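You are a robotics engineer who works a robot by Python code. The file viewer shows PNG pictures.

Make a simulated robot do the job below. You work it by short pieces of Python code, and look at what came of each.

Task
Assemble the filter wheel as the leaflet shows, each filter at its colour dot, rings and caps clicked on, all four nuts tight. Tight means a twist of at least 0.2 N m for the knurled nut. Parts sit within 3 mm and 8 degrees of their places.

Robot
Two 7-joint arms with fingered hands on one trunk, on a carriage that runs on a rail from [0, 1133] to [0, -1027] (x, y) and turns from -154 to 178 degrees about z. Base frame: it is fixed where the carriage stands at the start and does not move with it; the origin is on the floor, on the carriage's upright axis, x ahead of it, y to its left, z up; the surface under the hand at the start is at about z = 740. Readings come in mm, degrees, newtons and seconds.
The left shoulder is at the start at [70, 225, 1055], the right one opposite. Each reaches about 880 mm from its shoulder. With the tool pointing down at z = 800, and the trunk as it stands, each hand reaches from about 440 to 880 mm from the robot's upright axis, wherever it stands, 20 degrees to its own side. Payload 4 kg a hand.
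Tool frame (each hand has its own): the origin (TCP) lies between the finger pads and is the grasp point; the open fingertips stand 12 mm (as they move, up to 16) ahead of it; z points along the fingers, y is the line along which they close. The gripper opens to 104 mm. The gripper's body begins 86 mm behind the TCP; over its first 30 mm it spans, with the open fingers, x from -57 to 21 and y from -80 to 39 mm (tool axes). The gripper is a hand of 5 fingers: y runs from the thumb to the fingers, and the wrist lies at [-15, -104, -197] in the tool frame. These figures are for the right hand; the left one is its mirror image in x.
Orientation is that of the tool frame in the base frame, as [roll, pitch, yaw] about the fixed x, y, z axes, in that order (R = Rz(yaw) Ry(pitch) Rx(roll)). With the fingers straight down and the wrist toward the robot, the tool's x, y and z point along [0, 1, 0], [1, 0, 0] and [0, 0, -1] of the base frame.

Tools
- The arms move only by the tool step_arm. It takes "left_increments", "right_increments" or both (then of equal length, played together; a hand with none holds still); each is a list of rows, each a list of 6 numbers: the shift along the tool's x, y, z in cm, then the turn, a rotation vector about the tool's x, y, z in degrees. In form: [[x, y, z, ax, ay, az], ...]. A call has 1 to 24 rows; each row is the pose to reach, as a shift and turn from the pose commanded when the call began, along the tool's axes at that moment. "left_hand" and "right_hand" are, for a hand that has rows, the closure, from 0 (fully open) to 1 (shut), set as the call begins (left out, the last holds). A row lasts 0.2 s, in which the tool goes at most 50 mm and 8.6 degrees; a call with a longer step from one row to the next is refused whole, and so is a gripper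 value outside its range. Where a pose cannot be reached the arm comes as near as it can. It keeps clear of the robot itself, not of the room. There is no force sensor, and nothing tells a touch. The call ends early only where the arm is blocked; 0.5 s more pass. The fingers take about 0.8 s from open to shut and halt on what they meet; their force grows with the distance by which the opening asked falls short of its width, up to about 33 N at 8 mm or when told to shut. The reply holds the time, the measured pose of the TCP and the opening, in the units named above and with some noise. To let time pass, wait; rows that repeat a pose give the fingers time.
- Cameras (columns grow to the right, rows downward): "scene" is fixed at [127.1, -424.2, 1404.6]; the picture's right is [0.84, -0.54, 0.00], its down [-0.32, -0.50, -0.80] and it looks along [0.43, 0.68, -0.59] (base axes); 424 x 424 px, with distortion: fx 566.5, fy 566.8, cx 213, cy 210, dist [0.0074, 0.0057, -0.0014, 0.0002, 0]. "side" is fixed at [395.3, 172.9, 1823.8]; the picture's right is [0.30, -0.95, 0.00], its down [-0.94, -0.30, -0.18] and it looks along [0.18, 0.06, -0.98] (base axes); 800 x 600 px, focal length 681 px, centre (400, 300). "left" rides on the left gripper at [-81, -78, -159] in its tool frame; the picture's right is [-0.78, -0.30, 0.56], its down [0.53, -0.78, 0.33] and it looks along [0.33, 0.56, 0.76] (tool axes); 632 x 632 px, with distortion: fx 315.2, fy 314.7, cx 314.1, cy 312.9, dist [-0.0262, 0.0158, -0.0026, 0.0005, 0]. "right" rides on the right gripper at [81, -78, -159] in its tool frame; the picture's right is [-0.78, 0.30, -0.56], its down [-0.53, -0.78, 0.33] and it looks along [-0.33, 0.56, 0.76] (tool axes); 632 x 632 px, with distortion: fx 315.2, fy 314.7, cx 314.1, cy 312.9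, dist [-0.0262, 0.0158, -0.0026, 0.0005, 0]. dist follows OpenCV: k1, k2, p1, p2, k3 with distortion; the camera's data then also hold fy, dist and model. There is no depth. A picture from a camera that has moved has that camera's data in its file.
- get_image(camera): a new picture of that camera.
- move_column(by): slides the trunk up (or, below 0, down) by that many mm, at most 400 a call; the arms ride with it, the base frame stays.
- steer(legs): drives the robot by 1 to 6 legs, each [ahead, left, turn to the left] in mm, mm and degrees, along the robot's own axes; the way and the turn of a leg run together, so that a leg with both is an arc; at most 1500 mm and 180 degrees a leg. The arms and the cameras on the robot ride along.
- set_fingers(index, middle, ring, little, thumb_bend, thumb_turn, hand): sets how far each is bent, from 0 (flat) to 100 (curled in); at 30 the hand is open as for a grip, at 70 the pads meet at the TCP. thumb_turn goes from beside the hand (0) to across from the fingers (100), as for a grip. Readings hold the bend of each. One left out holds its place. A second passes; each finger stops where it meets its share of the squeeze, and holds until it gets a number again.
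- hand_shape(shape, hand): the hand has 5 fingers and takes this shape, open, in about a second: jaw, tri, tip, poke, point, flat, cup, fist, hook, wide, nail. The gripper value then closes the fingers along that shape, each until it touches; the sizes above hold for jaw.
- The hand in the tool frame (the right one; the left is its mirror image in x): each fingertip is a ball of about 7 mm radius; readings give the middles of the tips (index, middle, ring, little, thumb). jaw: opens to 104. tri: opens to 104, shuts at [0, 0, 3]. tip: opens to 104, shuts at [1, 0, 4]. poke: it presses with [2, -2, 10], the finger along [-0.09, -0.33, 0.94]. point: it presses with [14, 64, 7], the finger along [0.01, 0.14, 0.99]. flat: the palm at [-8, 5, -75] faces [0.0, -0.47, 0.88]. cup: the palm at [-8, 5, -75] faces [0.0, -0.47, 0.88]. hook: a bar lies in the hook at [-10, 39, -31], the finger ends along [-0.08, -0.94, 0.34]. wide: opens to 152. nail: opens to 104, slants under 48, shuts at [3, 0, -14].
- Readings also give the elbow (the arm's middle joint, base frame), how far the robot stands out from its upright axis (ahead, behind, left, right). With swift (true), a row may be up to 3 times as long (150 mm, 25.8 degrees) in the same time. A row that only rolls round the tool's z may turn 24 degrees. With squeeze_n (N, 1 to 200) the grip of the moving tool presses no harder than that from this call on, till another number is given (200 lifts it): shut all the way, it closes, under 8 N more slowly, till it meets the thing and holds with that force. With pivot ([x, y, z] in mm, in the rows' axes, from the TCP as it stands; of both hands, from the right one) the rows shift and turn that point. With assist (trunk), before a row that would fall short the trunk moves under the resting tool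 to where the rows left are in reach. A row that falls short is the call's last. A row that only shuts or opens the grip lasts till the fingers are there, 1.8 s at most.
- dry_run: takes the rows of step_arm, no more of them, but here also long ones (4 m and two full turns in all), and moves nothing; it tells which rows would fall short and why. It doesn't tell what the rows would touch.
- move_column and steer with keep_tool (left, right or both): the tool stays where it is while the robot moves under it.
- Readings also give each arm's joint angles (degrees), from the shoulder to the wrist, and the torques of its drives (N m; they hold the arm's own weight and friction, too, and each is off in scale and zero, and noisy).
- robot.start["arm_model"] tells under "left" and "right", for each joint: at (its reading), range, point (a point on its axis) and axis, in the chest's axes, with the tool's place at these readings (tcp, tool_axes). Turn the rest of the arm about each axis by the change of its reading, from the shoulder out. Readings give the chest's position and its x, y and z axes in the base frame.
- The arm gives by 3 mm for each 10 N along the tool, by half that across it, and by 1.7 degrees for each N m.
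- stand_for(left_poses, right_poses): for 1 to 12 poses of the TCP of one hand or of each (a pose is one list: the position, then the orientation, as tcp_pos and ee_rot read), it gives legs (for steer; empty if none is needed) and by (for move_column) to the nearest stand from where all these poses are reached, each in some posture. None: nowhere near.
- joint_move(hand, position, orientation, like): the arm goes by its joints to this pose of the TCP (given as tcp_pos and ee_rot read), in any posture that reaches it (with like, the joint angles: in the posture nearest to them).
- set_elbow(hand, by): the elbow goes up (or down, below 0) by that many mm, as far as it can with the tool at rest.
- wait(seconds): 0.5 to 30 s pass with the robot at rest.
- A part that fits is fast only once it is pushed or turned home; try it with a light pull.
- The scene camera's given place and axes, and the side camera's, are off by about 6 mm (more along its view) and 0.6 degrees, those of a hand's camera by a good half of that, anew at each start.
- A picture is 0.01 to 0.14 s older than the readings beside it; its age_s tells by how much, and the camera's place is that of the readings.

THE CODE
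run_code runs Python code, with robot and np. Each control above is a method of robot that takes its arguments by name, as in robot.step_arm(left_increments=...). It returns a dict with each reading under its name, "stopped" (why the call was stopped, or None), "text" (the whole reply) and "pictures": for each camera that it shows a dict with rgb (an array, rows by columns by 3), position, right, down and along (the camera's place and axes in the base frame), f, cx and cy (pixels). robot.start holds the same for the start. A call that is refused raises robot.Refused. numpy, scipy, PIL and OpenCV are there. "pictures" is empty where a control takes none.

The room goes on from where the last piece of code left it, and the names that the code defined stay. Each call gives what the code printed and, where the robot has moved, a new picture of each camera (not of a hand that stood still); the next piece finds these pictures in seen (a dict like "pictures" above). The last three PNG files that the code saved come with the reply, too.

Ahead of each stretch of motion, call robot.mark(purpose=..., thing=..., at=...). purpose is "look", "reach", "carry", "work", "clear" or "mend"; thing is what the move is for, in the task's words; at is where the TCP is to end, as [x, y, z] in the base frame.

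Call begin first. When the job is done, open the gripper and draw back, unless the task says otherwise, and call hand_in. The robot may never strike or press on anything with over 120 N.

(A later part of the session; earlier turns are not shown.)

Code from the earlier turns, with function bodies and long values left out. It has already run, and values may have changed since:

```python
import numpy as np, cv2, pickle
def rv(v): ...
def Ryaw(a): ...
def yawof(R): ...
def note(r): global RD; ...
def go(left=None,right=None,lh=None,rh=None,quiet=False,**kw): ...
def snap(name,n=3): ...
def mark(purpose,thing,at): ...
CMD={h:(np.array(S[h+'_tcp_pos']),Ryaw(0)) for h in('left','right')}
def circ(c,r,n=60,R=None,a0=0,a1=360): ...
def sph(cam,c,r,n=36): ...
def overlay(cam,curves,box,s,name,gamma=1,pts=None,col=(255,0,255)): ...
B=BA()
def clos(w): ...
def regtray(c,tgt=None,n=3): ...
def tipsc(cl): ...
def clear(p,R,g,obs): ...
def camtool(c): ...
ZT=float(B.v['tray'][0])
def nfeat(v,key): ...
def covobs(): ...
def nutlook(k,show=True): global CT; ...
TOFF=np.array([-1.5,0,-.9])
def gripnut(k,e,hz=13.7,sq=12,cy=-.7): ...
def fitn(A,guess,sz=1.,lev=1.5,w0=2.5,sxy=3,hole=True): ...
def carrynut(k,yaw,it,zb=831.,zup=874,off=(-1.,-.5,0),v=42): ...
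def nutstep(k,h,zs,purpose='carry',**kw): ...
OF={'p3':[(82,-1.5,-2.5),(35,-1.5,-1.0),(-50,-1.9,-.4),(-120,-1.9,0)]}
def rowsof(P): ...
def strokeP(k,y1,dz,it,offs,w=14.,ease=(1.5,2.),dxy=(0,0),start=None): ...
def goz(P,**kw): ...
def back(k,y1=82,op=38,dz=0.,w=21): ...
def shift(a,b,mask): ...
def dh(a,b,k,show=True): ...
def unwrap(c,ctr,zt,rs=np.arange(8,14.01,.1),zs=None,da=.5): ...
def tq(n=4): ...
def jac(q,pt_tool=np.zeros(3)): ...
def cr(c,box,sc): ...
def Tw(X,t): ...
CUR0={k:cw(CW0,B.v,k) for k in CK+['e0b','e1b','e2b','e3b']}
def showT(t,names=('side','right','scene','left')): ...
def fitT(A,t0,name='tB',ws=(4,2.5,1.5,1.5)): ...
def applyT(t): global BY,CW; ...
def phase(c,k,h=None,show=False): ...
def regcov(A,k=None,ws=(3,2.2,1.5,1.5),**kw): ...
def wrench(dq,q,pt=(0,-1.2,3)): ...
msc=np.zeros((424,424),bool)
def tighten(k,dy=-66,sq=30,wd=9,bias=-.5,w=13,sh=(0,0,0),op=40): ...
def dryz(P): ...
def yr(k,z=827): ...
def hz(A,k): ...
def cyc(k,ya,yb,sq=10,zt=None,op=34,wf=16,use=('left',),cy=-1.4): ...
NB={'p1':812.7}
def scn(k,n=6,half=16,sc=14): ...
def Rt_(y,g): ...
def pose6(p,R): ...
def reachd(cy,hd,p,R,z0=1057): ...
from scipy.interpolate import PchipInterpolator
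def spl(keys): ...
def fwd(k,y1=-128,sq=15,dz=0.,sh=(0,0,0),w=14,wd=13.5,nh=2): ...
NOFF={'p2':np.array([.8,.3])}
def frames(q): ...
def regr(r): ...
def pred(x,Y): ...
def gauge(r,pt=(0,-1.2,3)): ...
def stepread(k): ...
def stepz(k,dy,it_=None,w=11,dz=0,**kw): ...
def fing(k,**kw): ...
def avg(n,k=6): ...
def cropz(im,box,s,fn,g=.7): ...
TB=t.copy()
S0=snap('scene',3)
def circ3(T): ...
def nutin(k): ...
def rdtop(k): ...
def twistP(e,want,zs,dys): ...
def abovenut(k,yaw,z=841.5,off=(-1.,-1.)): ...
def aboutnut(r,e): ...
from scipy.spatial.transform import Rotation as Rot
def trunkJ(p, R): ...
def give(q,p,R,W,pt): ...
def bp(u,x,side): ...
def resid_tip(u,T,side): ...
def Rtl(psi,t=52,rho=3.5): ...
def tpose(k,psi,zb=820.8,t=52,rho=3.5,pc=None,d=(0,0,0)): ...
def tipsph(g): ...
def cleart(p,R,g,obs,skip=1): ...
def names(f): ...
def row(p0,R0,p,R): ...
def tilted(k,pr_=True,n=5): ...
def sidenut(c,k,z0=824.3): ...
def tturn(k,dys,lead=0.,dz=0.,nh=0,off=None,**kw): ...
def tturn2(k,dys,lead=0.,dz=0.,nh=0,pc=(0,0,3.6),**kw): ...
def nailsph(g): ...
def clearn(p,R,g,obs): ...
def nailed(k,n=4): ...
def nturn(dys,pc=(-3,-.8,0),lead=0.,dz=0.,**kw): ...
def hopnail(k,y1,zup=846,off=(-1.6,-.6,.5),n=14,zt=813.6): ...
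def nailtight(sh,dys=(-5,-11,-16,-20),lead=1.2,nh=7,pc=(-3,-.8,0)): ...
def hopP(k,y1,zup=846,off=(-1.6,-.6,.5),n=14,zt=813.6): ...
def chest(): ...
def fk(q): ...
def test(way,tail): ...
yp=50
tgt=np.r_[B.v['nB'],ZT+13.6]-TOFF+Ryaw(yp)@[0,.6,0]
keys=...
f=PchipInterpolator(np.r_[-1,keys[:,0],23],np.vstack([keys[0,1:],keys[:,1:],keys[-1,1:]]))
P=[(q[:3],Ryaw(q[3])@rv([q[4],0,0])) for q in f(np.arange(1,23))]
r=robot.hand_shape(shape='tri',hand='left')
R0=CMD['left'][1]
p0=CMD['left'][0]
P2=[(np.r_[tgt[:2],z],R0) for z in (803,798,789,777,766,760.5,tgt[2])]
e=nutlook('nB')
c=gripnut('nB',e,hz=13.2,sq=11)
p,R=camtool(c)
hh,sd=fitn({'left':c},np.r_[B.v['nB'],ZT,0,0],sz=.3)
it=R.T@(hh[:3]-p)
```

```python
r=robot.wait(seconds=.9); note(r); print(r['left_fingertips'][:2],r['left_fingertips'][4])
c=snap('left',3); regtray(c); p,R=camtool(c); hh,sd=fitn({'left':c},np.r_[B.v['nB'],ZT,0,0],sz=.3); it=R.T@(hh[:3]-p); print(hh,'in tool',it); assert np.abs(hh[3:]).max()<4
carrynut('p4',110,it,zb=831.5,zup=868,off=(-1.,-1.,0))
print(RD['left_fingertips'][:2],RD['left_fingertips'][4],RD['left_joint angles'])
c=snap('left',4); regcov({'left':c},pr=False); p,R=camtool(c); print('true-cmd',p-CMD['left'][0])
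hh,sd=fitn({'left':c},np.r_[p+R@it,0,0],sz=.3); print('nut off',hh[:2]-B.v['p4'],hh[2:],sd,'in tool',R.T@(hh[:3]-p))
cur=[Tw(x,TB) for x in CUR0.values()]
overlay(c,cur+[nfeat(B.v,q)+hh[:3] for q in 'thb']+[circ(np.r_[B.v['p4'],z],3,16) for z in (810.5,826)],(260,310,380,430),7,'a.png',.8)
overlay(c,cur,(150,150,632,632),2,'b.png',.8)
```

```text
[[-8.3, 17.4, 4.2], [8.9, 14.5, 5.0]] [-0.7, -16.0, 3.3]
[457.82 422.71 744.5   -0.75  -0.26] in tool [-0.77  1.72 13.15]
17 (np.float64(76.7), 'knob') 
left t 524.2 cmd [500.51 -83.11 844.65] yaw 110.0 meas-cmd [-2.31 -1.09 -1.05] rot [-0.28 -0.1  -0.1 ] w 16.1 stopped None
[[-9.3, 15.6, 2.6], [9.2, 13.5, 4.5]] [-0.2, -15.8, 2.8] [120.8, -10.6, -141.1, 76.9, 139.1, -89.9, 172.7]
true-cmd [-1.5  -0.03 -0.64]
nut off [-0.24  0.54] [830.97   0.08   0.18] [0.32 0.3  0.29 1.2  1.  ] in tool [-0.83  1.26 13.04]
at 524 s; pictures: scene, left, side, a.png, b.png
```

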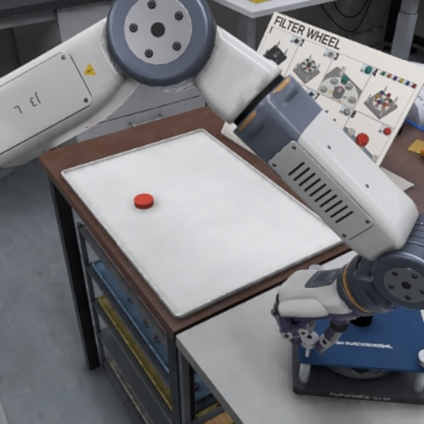

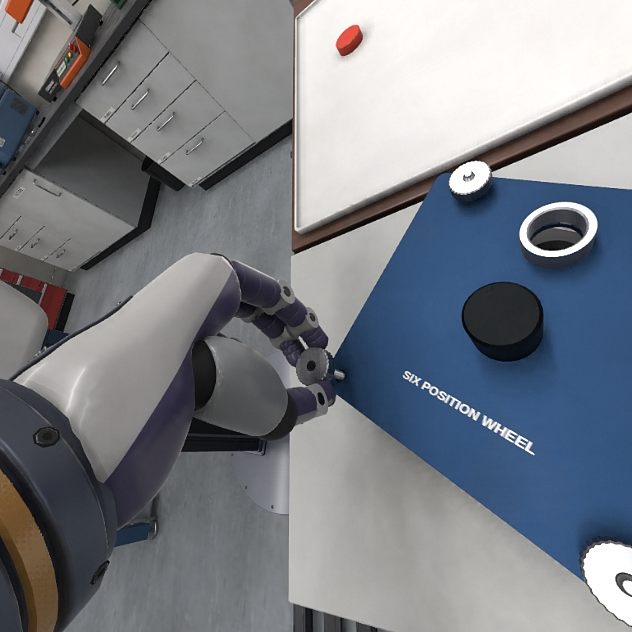

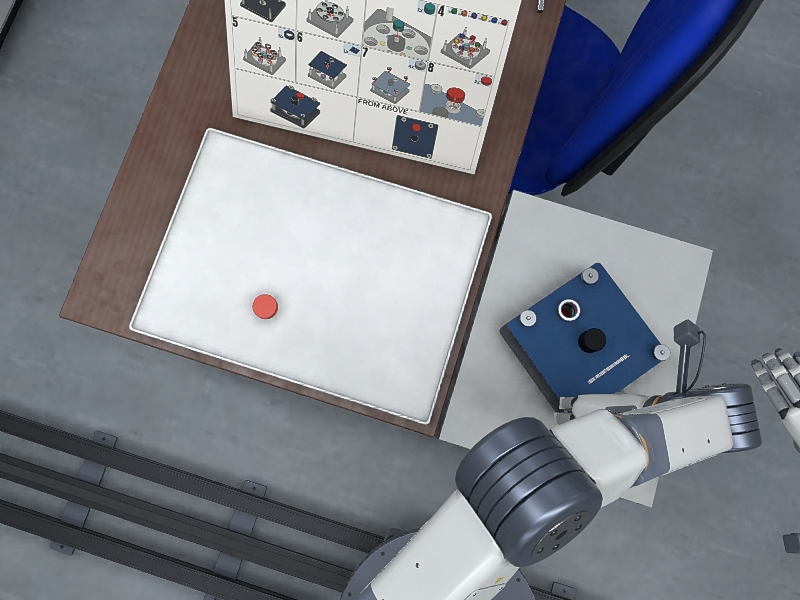

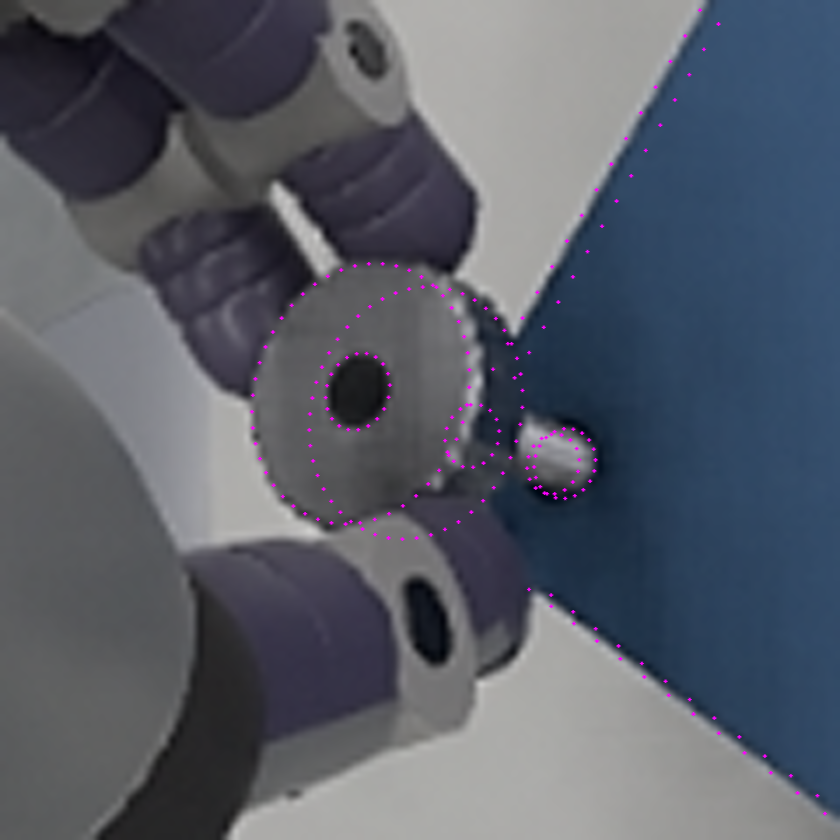

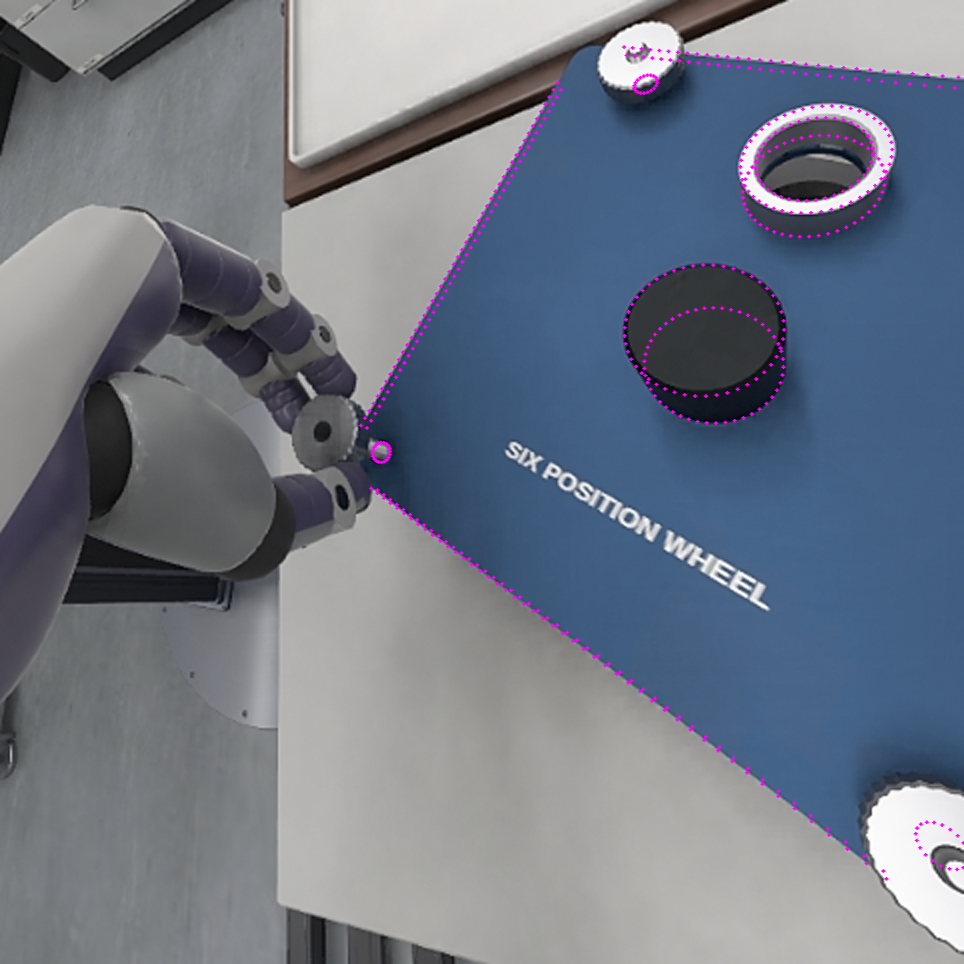

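```python
def nutL(k,it,sz=.5):
    c=snap('left',4); regcov({'left':c},pr=False); p,R=camtool(c); hh,sd=fitn({'left':c},np.r_[p+R@np.array(it),0,0],sz=sz)
    print('true-cmd',(p-CMD['left'][0]).round(1),'nut off',(hh[:2]-B.v[k]).round(2),'bottom %.2f'%hh[2],'tilt',hh[3:].round(1),'in tool',(R.T@(hh[:3]-p)).round(2),'W',gauge(RD)[0].round(2),RD['left_fingertips'][:2],RD['left_fingertips'][4])
    overlay(c,[nfeat(B.v,q)+hh[:3] for q in 'thb']+[circ(np.r_[B.v[k],826.5],3,16)],(260,310,380,430),7,'a.png',.8); return hh,p,R
it=R.T@(hh[:3]-p)
nutstep('p4',hh,[829.5,827.5,825.5,823,820])
hh,p,R=nutL('p4',it)
```

```text
left t 525.6 cmd [500.75 -83.65 833.68] yaw 110.0 meas-cmd [-2.65 -1.45 -0.28] rot [-0.19 -0.07 -0.1 ] w 16.6 stopped None
true-cmd [-1.6 -0.7 -0.8] nut off [ 0.27 -0.38] bottom 820.17 tilt [-0.4  1.9] in tool [-1.25  1.41 12.68] W [ 0.04 -1.    0.48  0.01  0.   -0.03] [[-8.4, 17.2, 4.7], [9.2, 13.5, 4.5]] [-0.5, -16.8, 2.8]
at 526 s; pictures: scene, left, side, a.png
```

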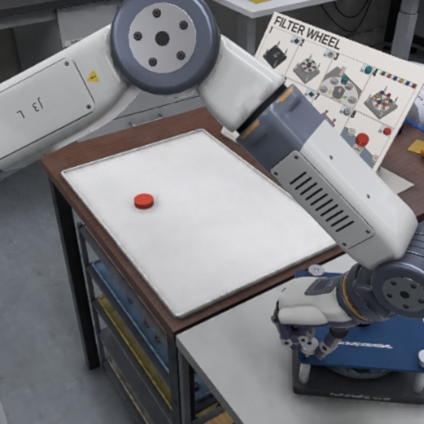

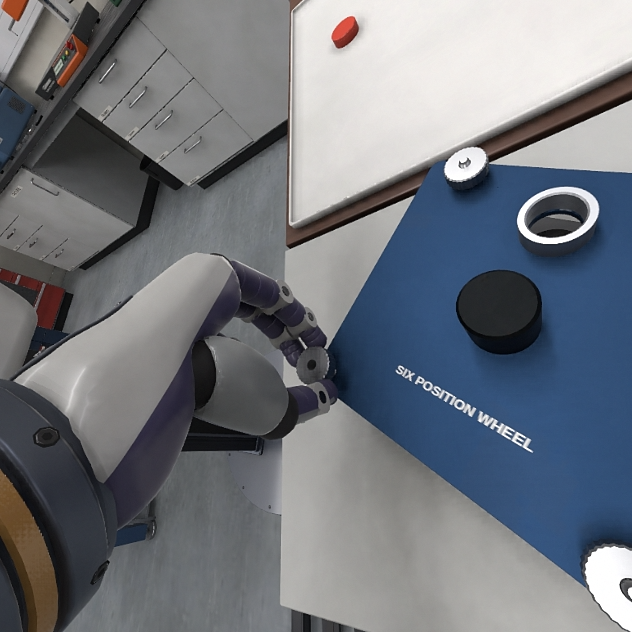

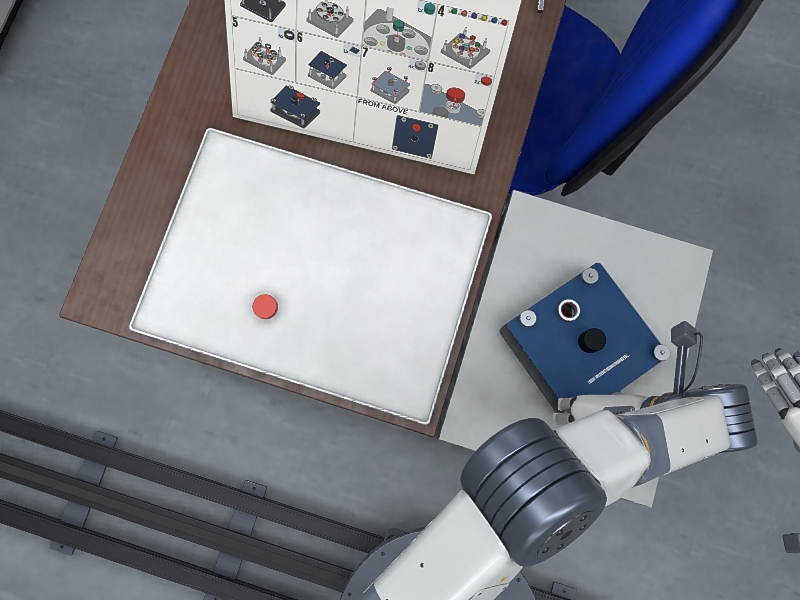

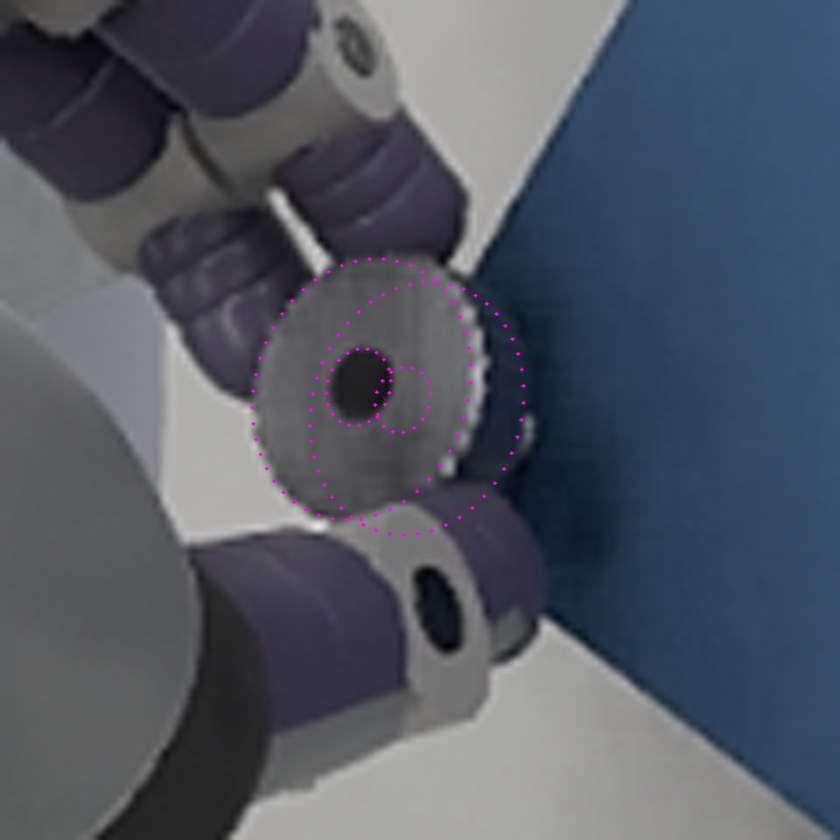

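```python
OF['p4']=[(112,-1.6,-.6),(0,-1.5,-.7),(-90,-1.5,-.5),(-175,-1.5,-.2)]
it=np.array([-1.0,1.3,12.7]); p0,R0=CMD['left']
for y1 in (-170,-165,-155,-145):
    q=np.r_[p0[:2],826.7]; P=[(np.r_[p0[:2],830],R0),(np.r_[p0[:2],827.2],R0)]+strokeP('p4',y1,-1.0,it,OF['p4'],w=15,start=(q,R0))
    t=robot.dry_run(left_increments=rowsof(P))['text']; print(y1,len(P),t[:60])
    if 'short' not in t: break
print(min(clear(a,b,16,[o for o in covobs() if not o[0].startswith('p4')]) for a,b in P))
mark('work','knurled nut',P[-1][0]); goz(P)
hh,p,R=nutL('p4',it); print(RD['left_joint angles'],'base shift',shift(S0,snap('scene',2),msc)[0]); TURN4=110-y1
```

```text
-170 23 every row is in reach
left fingertips at the last pose, as n
(np.float64(43.2), 'knob')
left t 530.7 cmd [502.6  -82.78 825.7 ] yaw -170.0 meas-cmd [-0.8  -1.72 -0.2 ] rot [-0.21  0.06 -0.  ] w 15.1 stopped None
true-cmd [-1.1 -0.9  0.1] nut off [ 1.12 -0.27] bottom 813.33 tilt [ 0.2 -0.5] in tool [-1.34  0.49 12.44] W [-0.81  1.65  2.98  0.02 -0.02  0.03] [[-8.6, 15.8, 4.1], [8.0, 14.1, 4.1]] [-0.4, -17.1, 4.2]
[90.0, 17.1, -97.2, 71.1, 127.5, -95.1, -108.9] base shift [-0.58  0.33]
at 531 s; pictures: scene, left, side, a.png
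```

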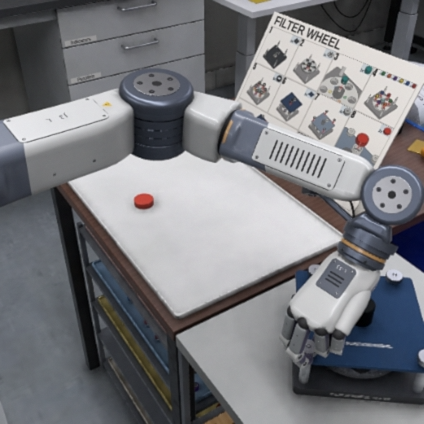

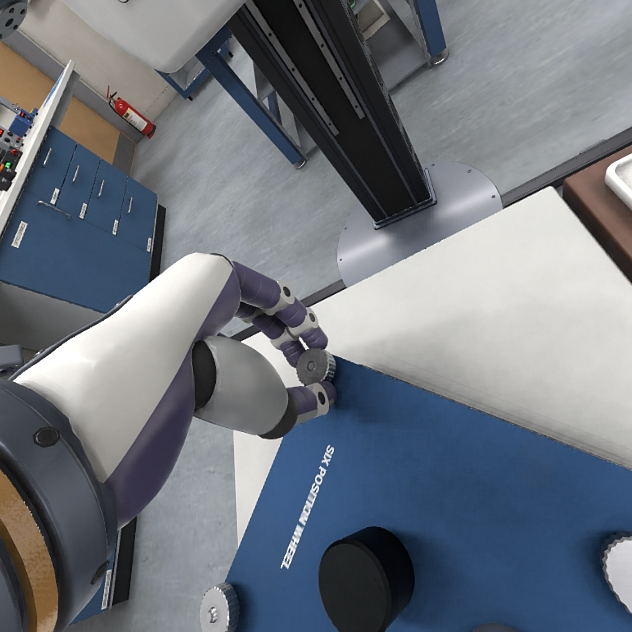

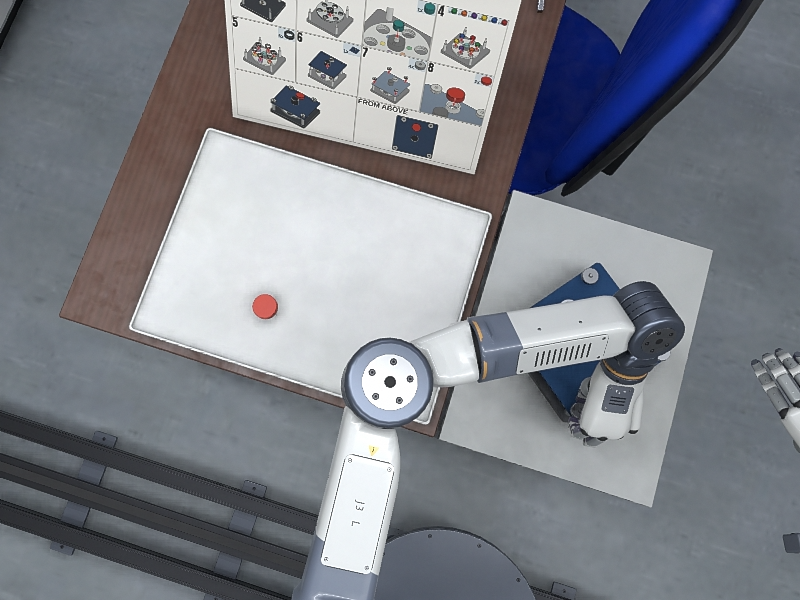

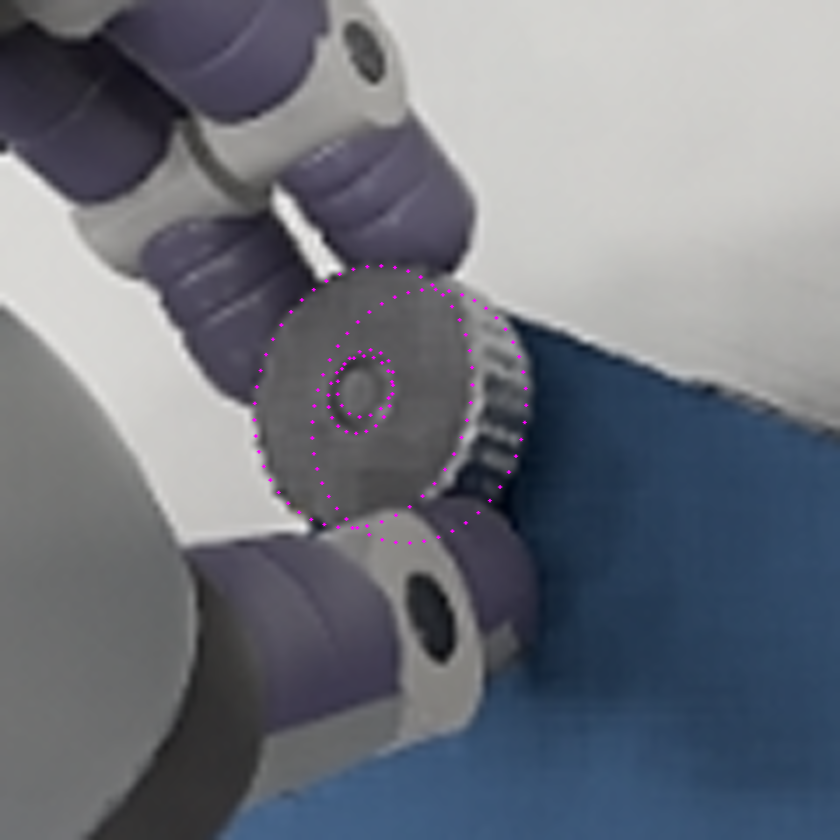

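```python
NOFF['p4']=np.array([.6,-.2]); NB['p4']=813.2
def cyc4(ya=108,yb=-172,zt=824.9,sq=10):
    global TURN4
    back('p4',y1=ya,op=34,w=22)
    p0,R0=CMD['left']; hh,p,R=nutL('p4',np.array([0,-1.,p0[2]-.6-NB['p4']]),sz=.4)
    e=R.T@(hh[:3]-p); sh=np.r_[e[0]+.2,e[1]+.8,0]; assert np.abs(sh).max()<3.5,sh
    fwd('p4',y1=yb,sq=sq,dz=zt-p0[2],sh=sh,w=15.5); NB['p4']-=(ya-yb)/360; TURN4+=ya-yb
    p0,R0=CMD['left']; hh,p,R=nutL('p4',np.array([0,-1.,p0[2]-NB['p4']]),sz=.4); print('turned',TURN4)
cyc4(zt=825.0)
```

```text
left t 534.6 cmd [501.28 -80.78 825.7 ] yaw 108.0 meas-cmd [-0.98 -0.92 -1.2 ] rot [-0.1  -0.03  0.3 ] w 35.3 stopped None
true-cmd [-1.3 -0.3 -1. ] nut off [0.36 0.54] bottom 813.09 tilt [-0.3 -0.1] in tool [ 0.17 -0.61 11.58] W [-0.23  0.15  0.18 -0.    0.01  0.05] [[-9.2, 24.6, 3.4], [9.7, 24.6, 3.5]] [0.3, -25.1, 2.7]
left t 540.4 cmd [500.32 -81.84 825.  ] yaw -172.0 meas-cmd [-0.62 -0.66 -1.3 ] rot [-0.47  0.44 -0.  ] w 18.2 stopped None
[[-8.5, 13.6, 3.6], [8.3, 14.2, 3.1]] [0.3, -17.4, 3.0] [18.92, -1.39, 6.61, -0.33, 1.03, -0.17, -0.04]
true-cmd [-0.4  0.1  0.2] nut off [0.71 0.02] bottom 812.96 tilt [-0.6 -0.3] in tool [ 0.51 -0.44 12.29] W [ 1.16  2.01  0.18  0.   -0.01  0.07] [[-8.5, 13.6, 3.6], [8.3, 14.2, 3.1]] [0.3, -17.4, 3.0]
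turned 560
at 540 s; pictures: scene, left, side, a.png
```

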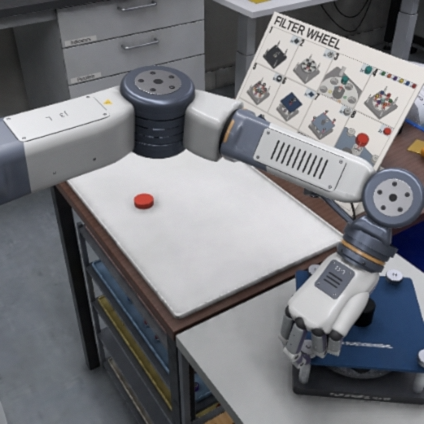

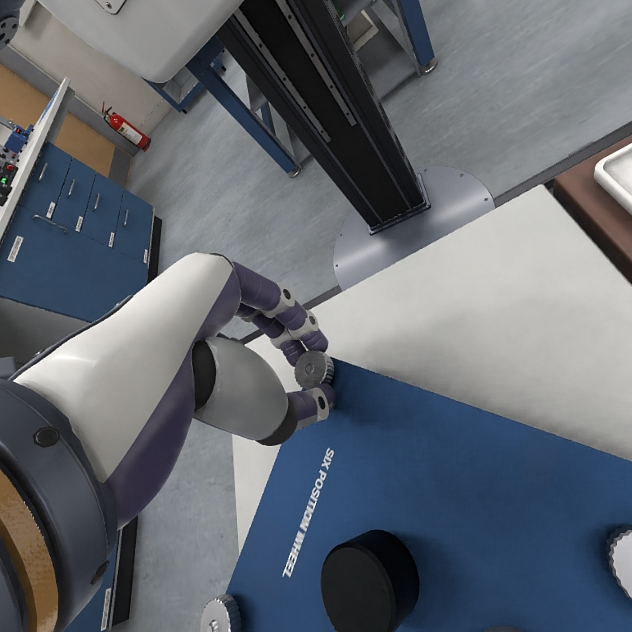

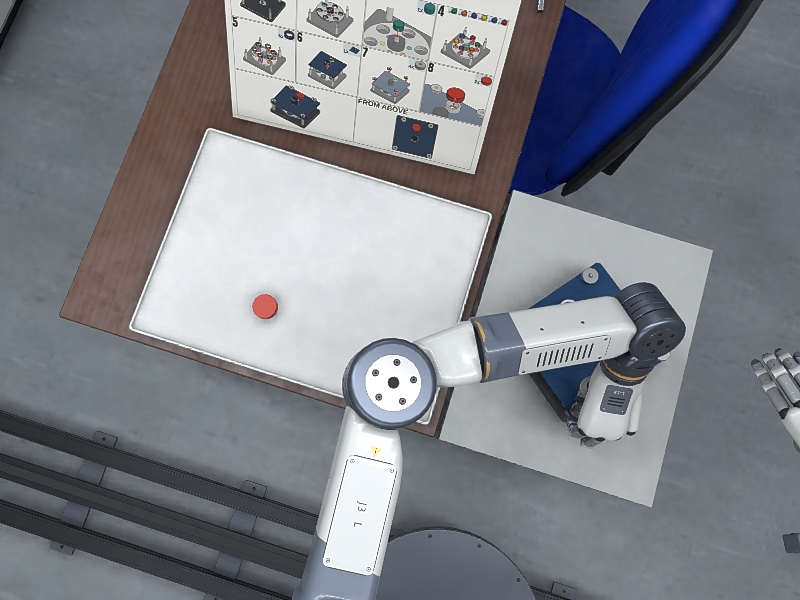

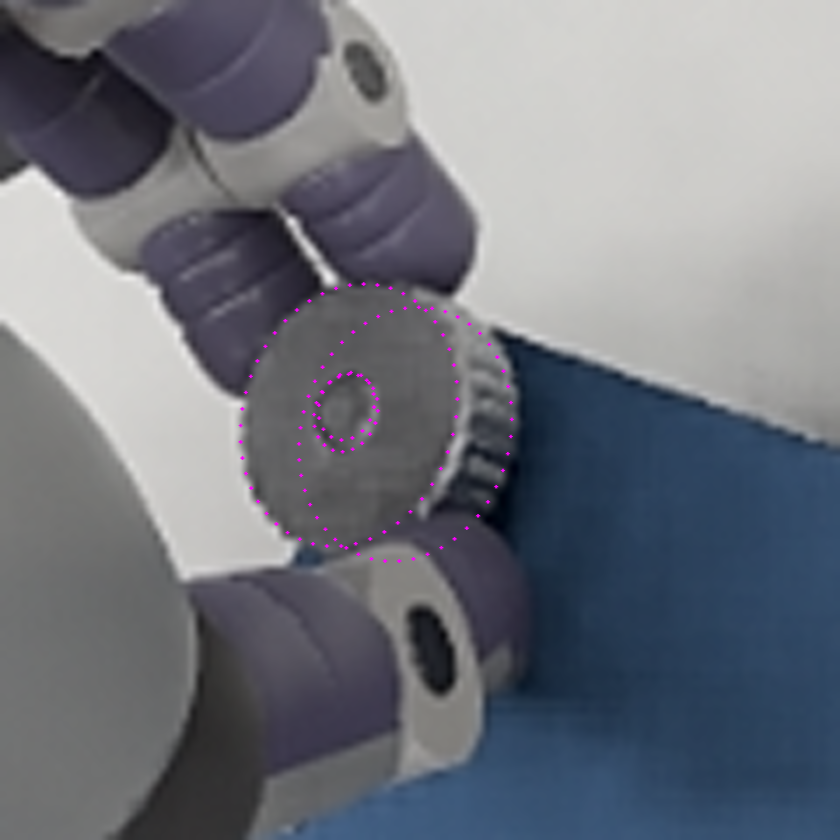

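```python
cyc4(zt=824.6)
assert abs(gauge(RD)[0][:2]).max()<7 and RD['left_gripper_width']>10
cyc4(zt=824.2)
```

```text
left t 544.3 cmd [501.28 -80.78 825.  ] yaw 108.0 meas-cmd [-1.98  0.18 -0.7 ] rot [-0.1  -0.35  0.1 ] w 35.3 stopped None
true-cmd [-1.6  0.3 -0.5] nut off [0.64 0.37] bottom 812.84 tilt [-0.1  0.2] in tool [-0.06 -1.49 11.65] W [ 0.04 -0.14 -0.27  0.    0.01 -0.01] [[-9.7, 24.1, 3.6], [8.9, 24.8, 4.7]] [-0.1, -25.0, 3.4]
left t 550.1 cmd [500.32 -81.84 824.6 ] yaw -172.0 meas-cmd [ 0.08 -0.16 -0.3 ] rot [-0.74  0.2   0.2 ] w 16.8 stopped None
[[-9.0, 14.1, 4.2], [8.5, 14.1, 3.5]] [-1.2, -18.2, 3.3] [17.88, -2.04, 6.76, 0.65, 1.5, -0.37, -0.02]
true-cmd [-0.3 -0.3  0.4] nut off [ 1.06 -0.02] bottom 812.28 tilt [-0.6  0.1] in tool [ 0.14 -0.69 12.76] W [ 1.    4.72  0.3   0.   -0.01  0.09] [[-9.0, 14.1, 4.2], [8.5, 14.1, 3.5]] [-1.2, -18.2, 3.3]
turned 840
left t 554.0 cmd [501.28 -80.78 824.6 ] yaw 108.0 meas-cmd [-1.08  0.68  0.  ] rot [-0.13  0.06  0.  ] w 35.4 stopped None
true-cmd [-1.3  0.7 -0.2] nut off [0.88 0.34] bottom 812.37 tilt [0.8 1.3] in tool [ 0.05 -1.86 12.01] W [ 0.07 -0.16 -0.35 -0.01 -0.01 -0.04] [[-9.2, 23.3, 4.3], [9.7, 23.5, 4.0]] [-0.5, -25.4, 2.4]
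left t 559.0 cmd [500.32 -81.84 824.2 ] yaw -172.0 meas-cmd [-0.62  0.54 -0.7 ] rot [-0.41  0.04  0.4 ] w 16.4 stopped None
[[-9.5, 12.7, 3.9], [8.5, 12.8, 3.1]] [-0.5, -14.7, 1.7] [19.33, -2.09, 7.38, -0.13, 1.5, 0.01, -0.03]
true-cmd [0.4 0.8 0.1] nut off [ 0.69 -0.45] bottom 811.14 tilt [-0.6 -0.2] in tool [ 1.6   0.64 13.12] W [ 2.48  3.04 -1.34 -0.   -0.01  0.02] [[-9.5, 12.7, 3.9], [8.5, 12.8, 3.1]] [-0.5, -14.7, 1.7]
turned 1120
at 561 s; pictures: scene, side, a.png
```

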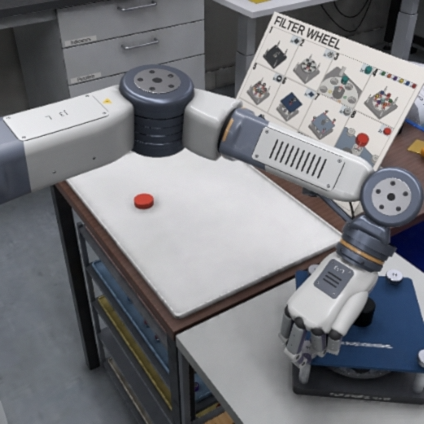

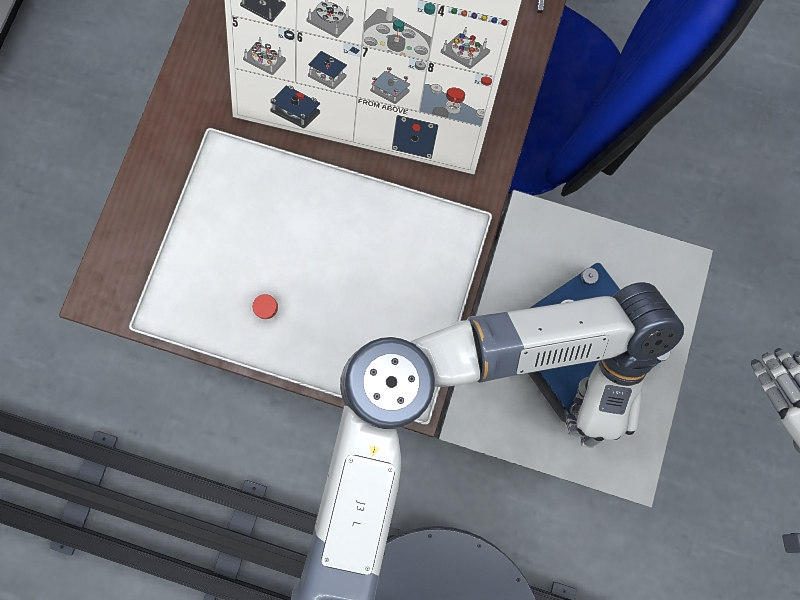

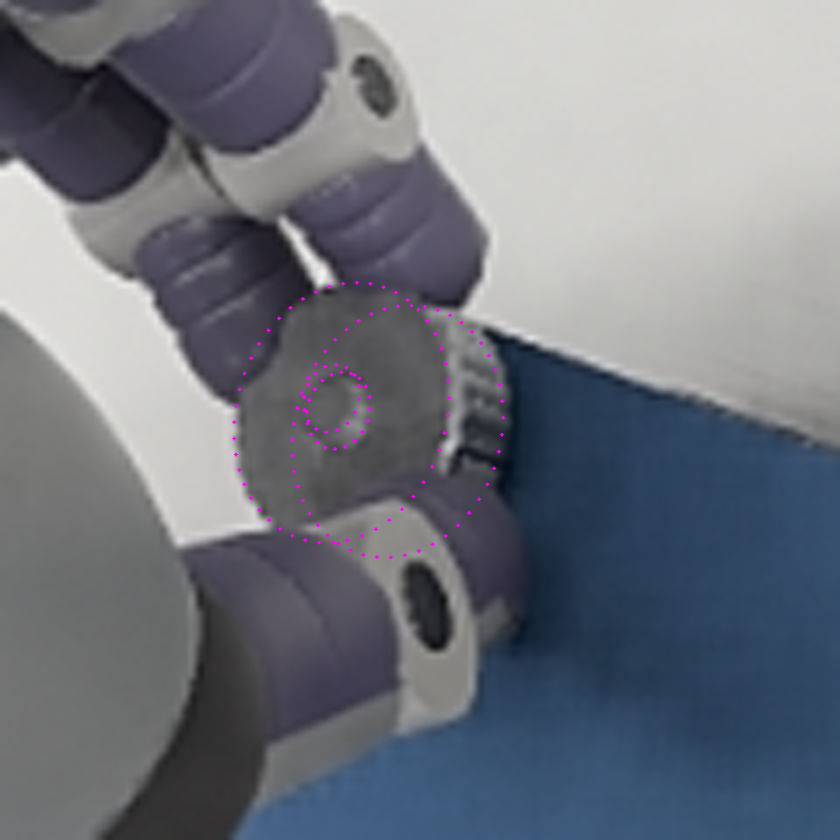

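```python
p0,R0=CMD['left']; y0=-172.; y1=30; off=np.array([-1.4,-.5,-.3])
tg=np.r_[B.v['p4']+NOFF['p4']-(Ryaw(y1)@[-2.6,-.8,0])[:2],812.2]-off
P=spl([(0,*p0,y0),(1,*p0,y0+4),(4,*p0[:2],836,y0+62),(11,*tg[:2],843,y1)])
mark('work','knurled nut',tg); goz(P,lh=clos(40),swift=True)
r=robot.hand_shape(shape='nail',hand='left'); note(r)
R0=CMD['left'][1]; goz([(np.r_[tg[:2],z],R0) for z in (842,840,836,829,821,815,tg[2])],lh=clos(35))
e,W=nailed('p4'); print('base shift',shift(S0,snap('scene',2),msc)[0])
```

```text
Traceback (most recent call last):
  File "code328", line 4, in <module>
    mark('work','knurled nut',tg); goz(P,lh=clos(40),swift=True)
                                   ~~~^^^^^^^^^^^^^^^^^^^^^^^^^^
  File "code194", line 7, in goz
    r=robot.step_arm(left_increments=rr,**kw); CMD['left']=(np.array(P[-1][0],float),P[-1][1]); note(r); status('left')
Refused: row 7 steps farther than a row can; nothing moved
at 562 s; pictures: scene, side
```

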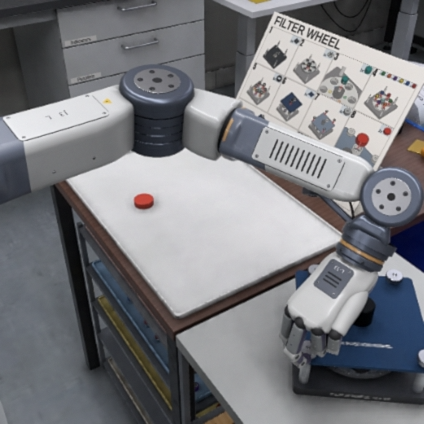

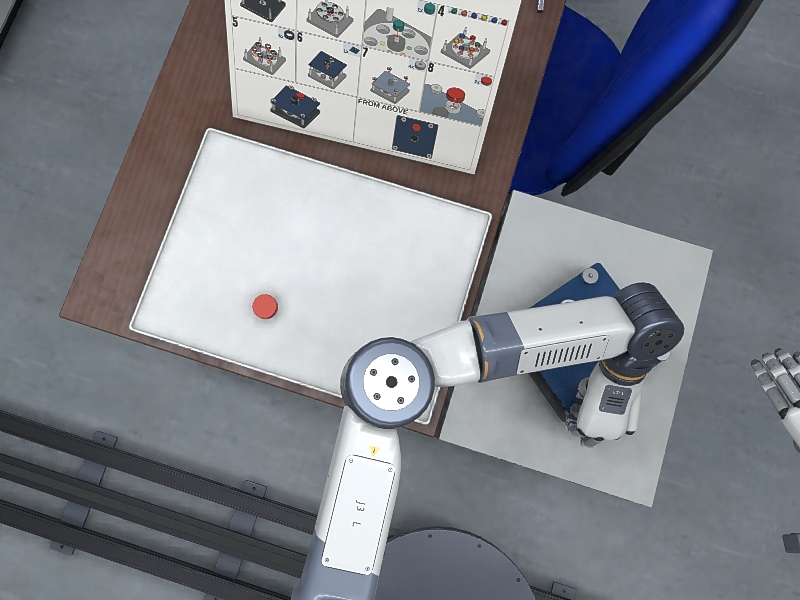

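```python
P=spl([(0,*p0,y0),(1,*p0,y0),(4,*p0[:2],836,y0+45),(13,*tg[:2],843,y1)])
print(max(abs((yawof(b[1])-yawof(a[1])+180)%360-180) for a,b in zip(P,P[1:])))
mark('work','knurled nut',tg); goz(P,lh=clos(40),swift=True)
r=robot.hand_shape(shape='nail',hand='left'); note(r)
R0=CMD['left'][1]; goz([(np.r_[tg[:2],z],R0) for z in (842,840,836,829,821,815,tg[2])],lh=clos(35))
e,W=nailed('p4'); print('base shift',shift(S0,snap('scene',2),msc)[0])
```

```text
23.193460486249307
left t 567.7 cmd [501.04 -79.28 843.  ] yaw 30.0 meas-cmd [-0.94  0.18 -0.5 ] rot [-0.31 -0.06 -0.  ] w 39.6 stopped None
left t 570.6 cmd [501.04 -79.28 812.5 ] yaw 30.0 meas-cmd [-1.64 -1.02 -1.6 ] rot [-0.07 -0.27 -0.2 ] w 35.9 stopped None
t 570.6 yaw 29.8 phase 3.2 (2.9) nut top in tool [ -2.2   0.4 -11.3] [ -0.8   0.6 -11.7] true-cmd [-2.3 -1.5  0.7] 
  tips [[-1.8, 25.2, -13.7], [-2.4, -25.7, -15.1]] w 35.9 F [-0.4  0.1  0.9] Mz -0.01 +-0.05
base shift [-0.92  0.26]
at 571 s; pictures: scene, left, side, a.png
```

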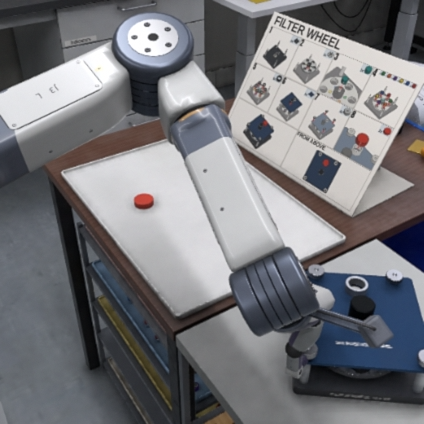

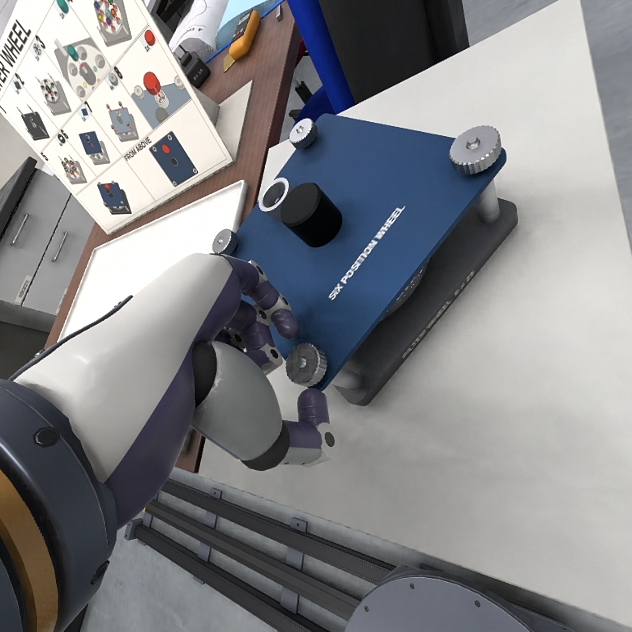

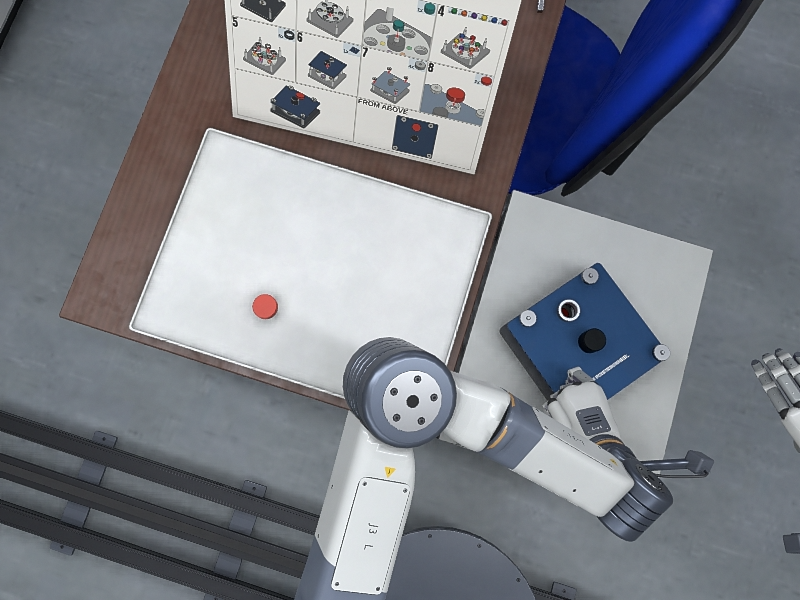

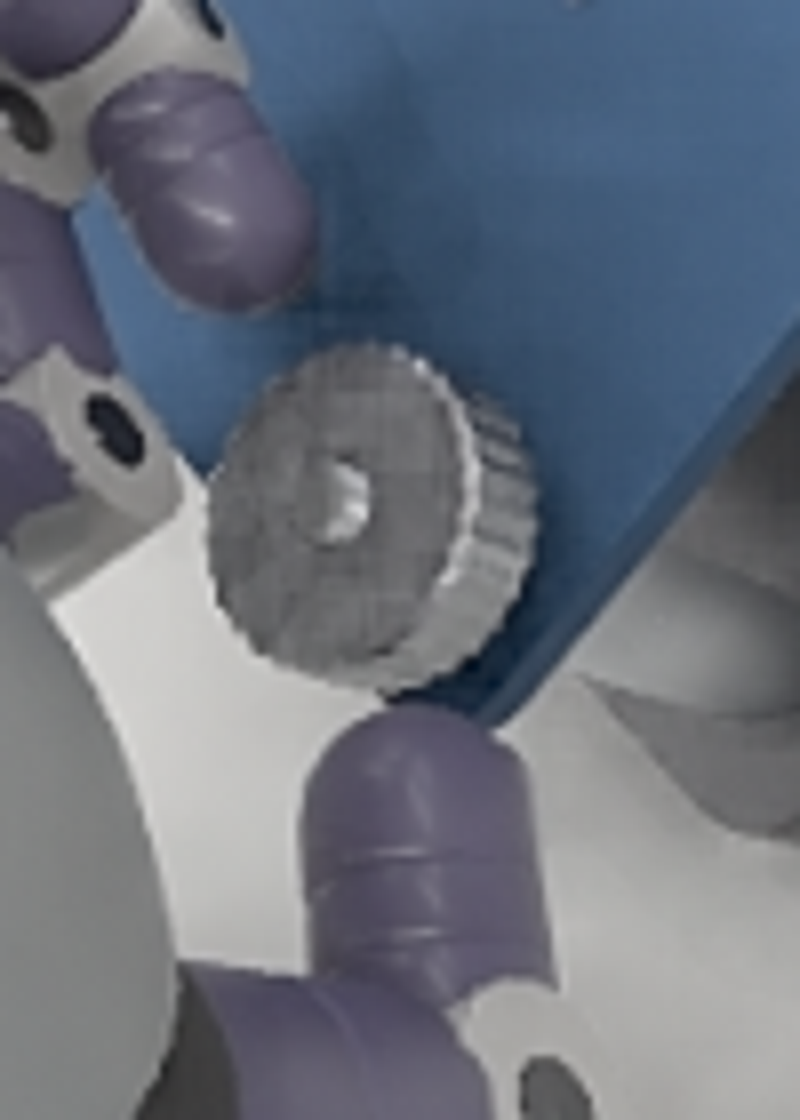

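```python
nailtight([1.3,.9,.3],dys=(-5,-15,-27,-38,-45),lead=0.,nh=6,pc=(-2.6,-.6,0))
e,W=nailed('p4'); print(RD['left_bend'],RD['left_ee_rot'])
```

```text
left t 573.2 cmd [503.21 -77.9  812.2 ] yaw -15.0 meas-cmd [-0.01 -0.1   0.4 ] rot [-0.1   0.03 -0.1 ] w 16.8 stopped None
t 573.2 yaw -15.1 phase 10.4 (6.5) nut top in tool [-4.4  2.9 -8.8] [-3.1  1.3 -9.1] true-cmd [-4.6  0.4  3.5] 
  tips [[-3.0, 15.8, -12.1], [-3.2, -17.6, -14.4]] w 16.8 F [-3.5  0.4  3.2] Mz 0.08 +-0.05
[72.0, 100.0, 100.0, 100.0, 50.0, 100.0] [180.0, 0.1, 74.9]
at 573 s; pictures: scene, left, side, a.png
```

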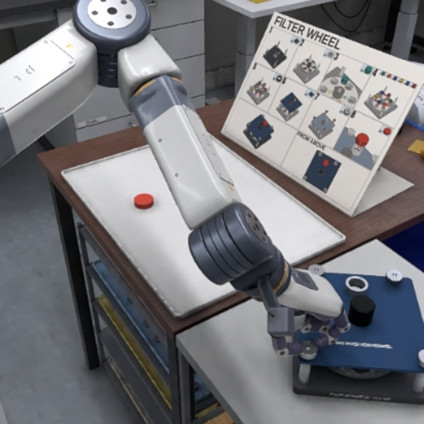

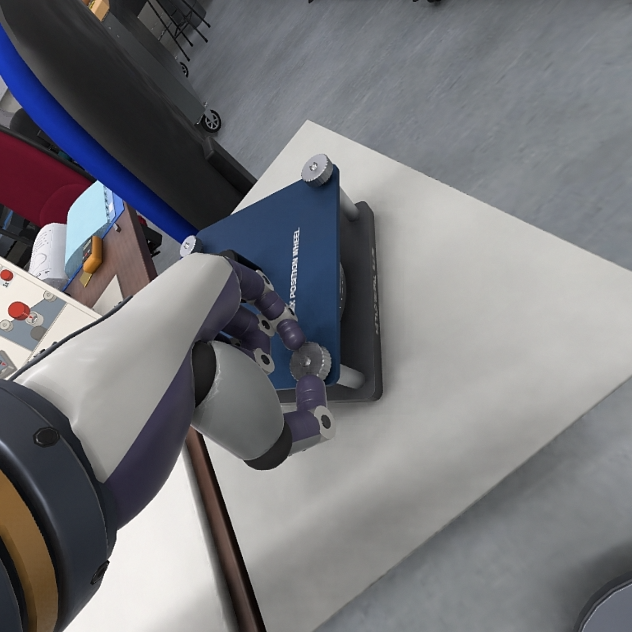

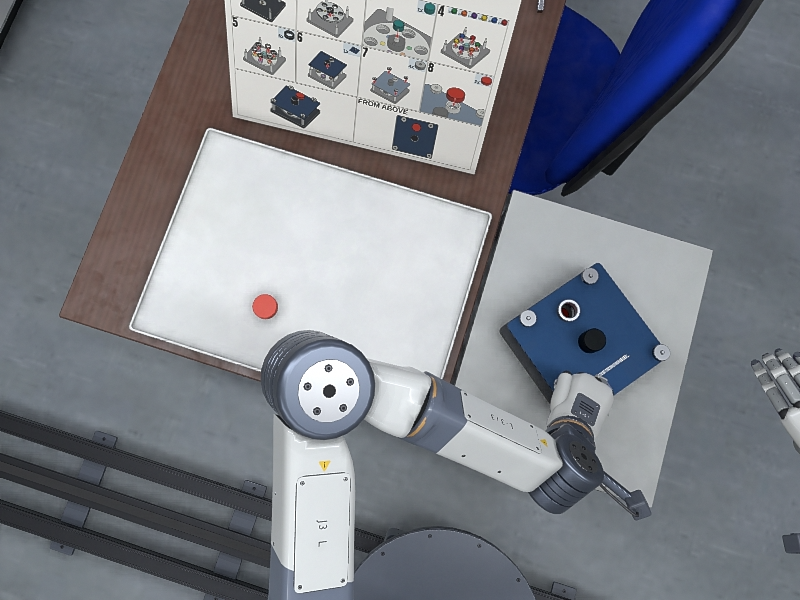

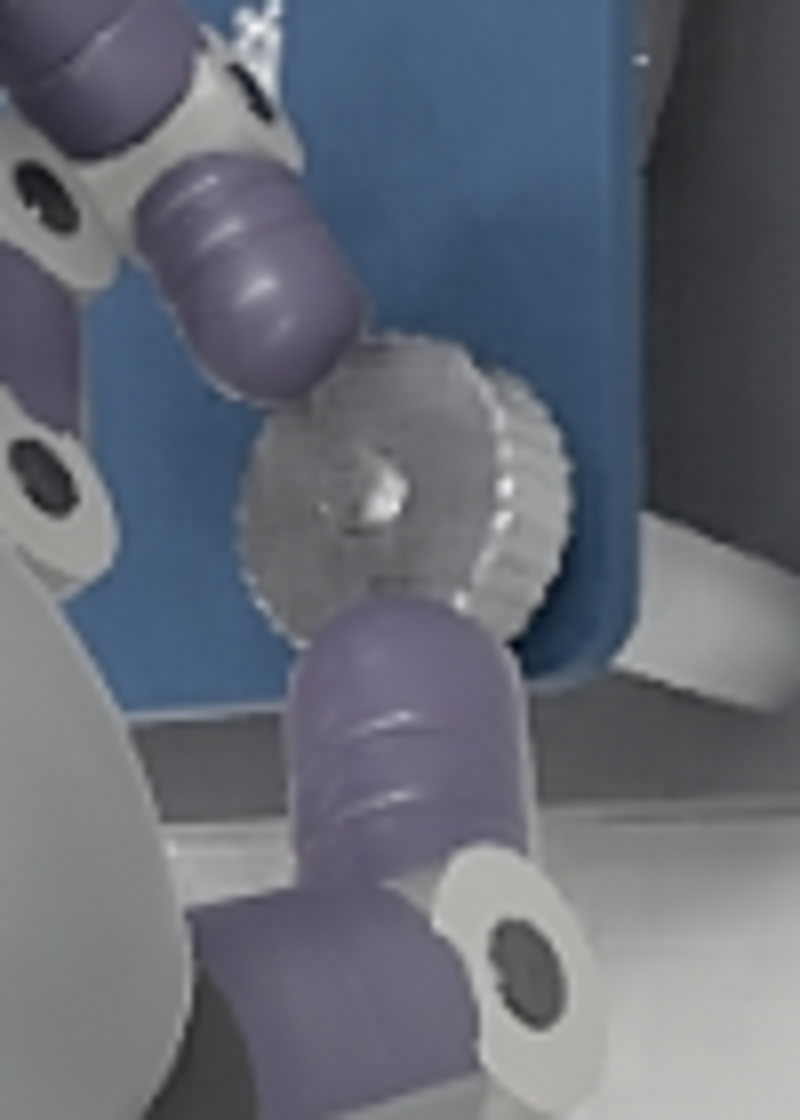

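```python
nturn([-6,-15,-23,-28],pc=(-2.6,-.6,0),lead=.6)
e,W=nailed('p4'); print(RD['left_bend'],RD['left_ee_rot'])
```

```text
left t 574.3 cmd [504.57 -78.33 812.2 ] yaw -43.0 meas-cmd [1.43 0.23 0.9 ] rot [-0.2  -0.22  0.  ] w 16.4 stopped None
t 574.3 yaw -43.0 phase 10.5 (10.2) nut top in tool [-4.9  1.3 -9.9] [ -4.6   0.9 -10.2] true-cmd [-2.   0.3  2.4] 
  tips [[-3.0, 15.8, -12.1], [-5.3, -16.4, -14.6]] w 16.4 F [-3.6  0.8  3.3] Mz 0.19 +-0.05
[72.0, 100.0, 100.0, 100.0, 50.0, 100.0] [179.7, 0.0, 47.0]
at 574 s; pictures: scene, left, side, a.png
```

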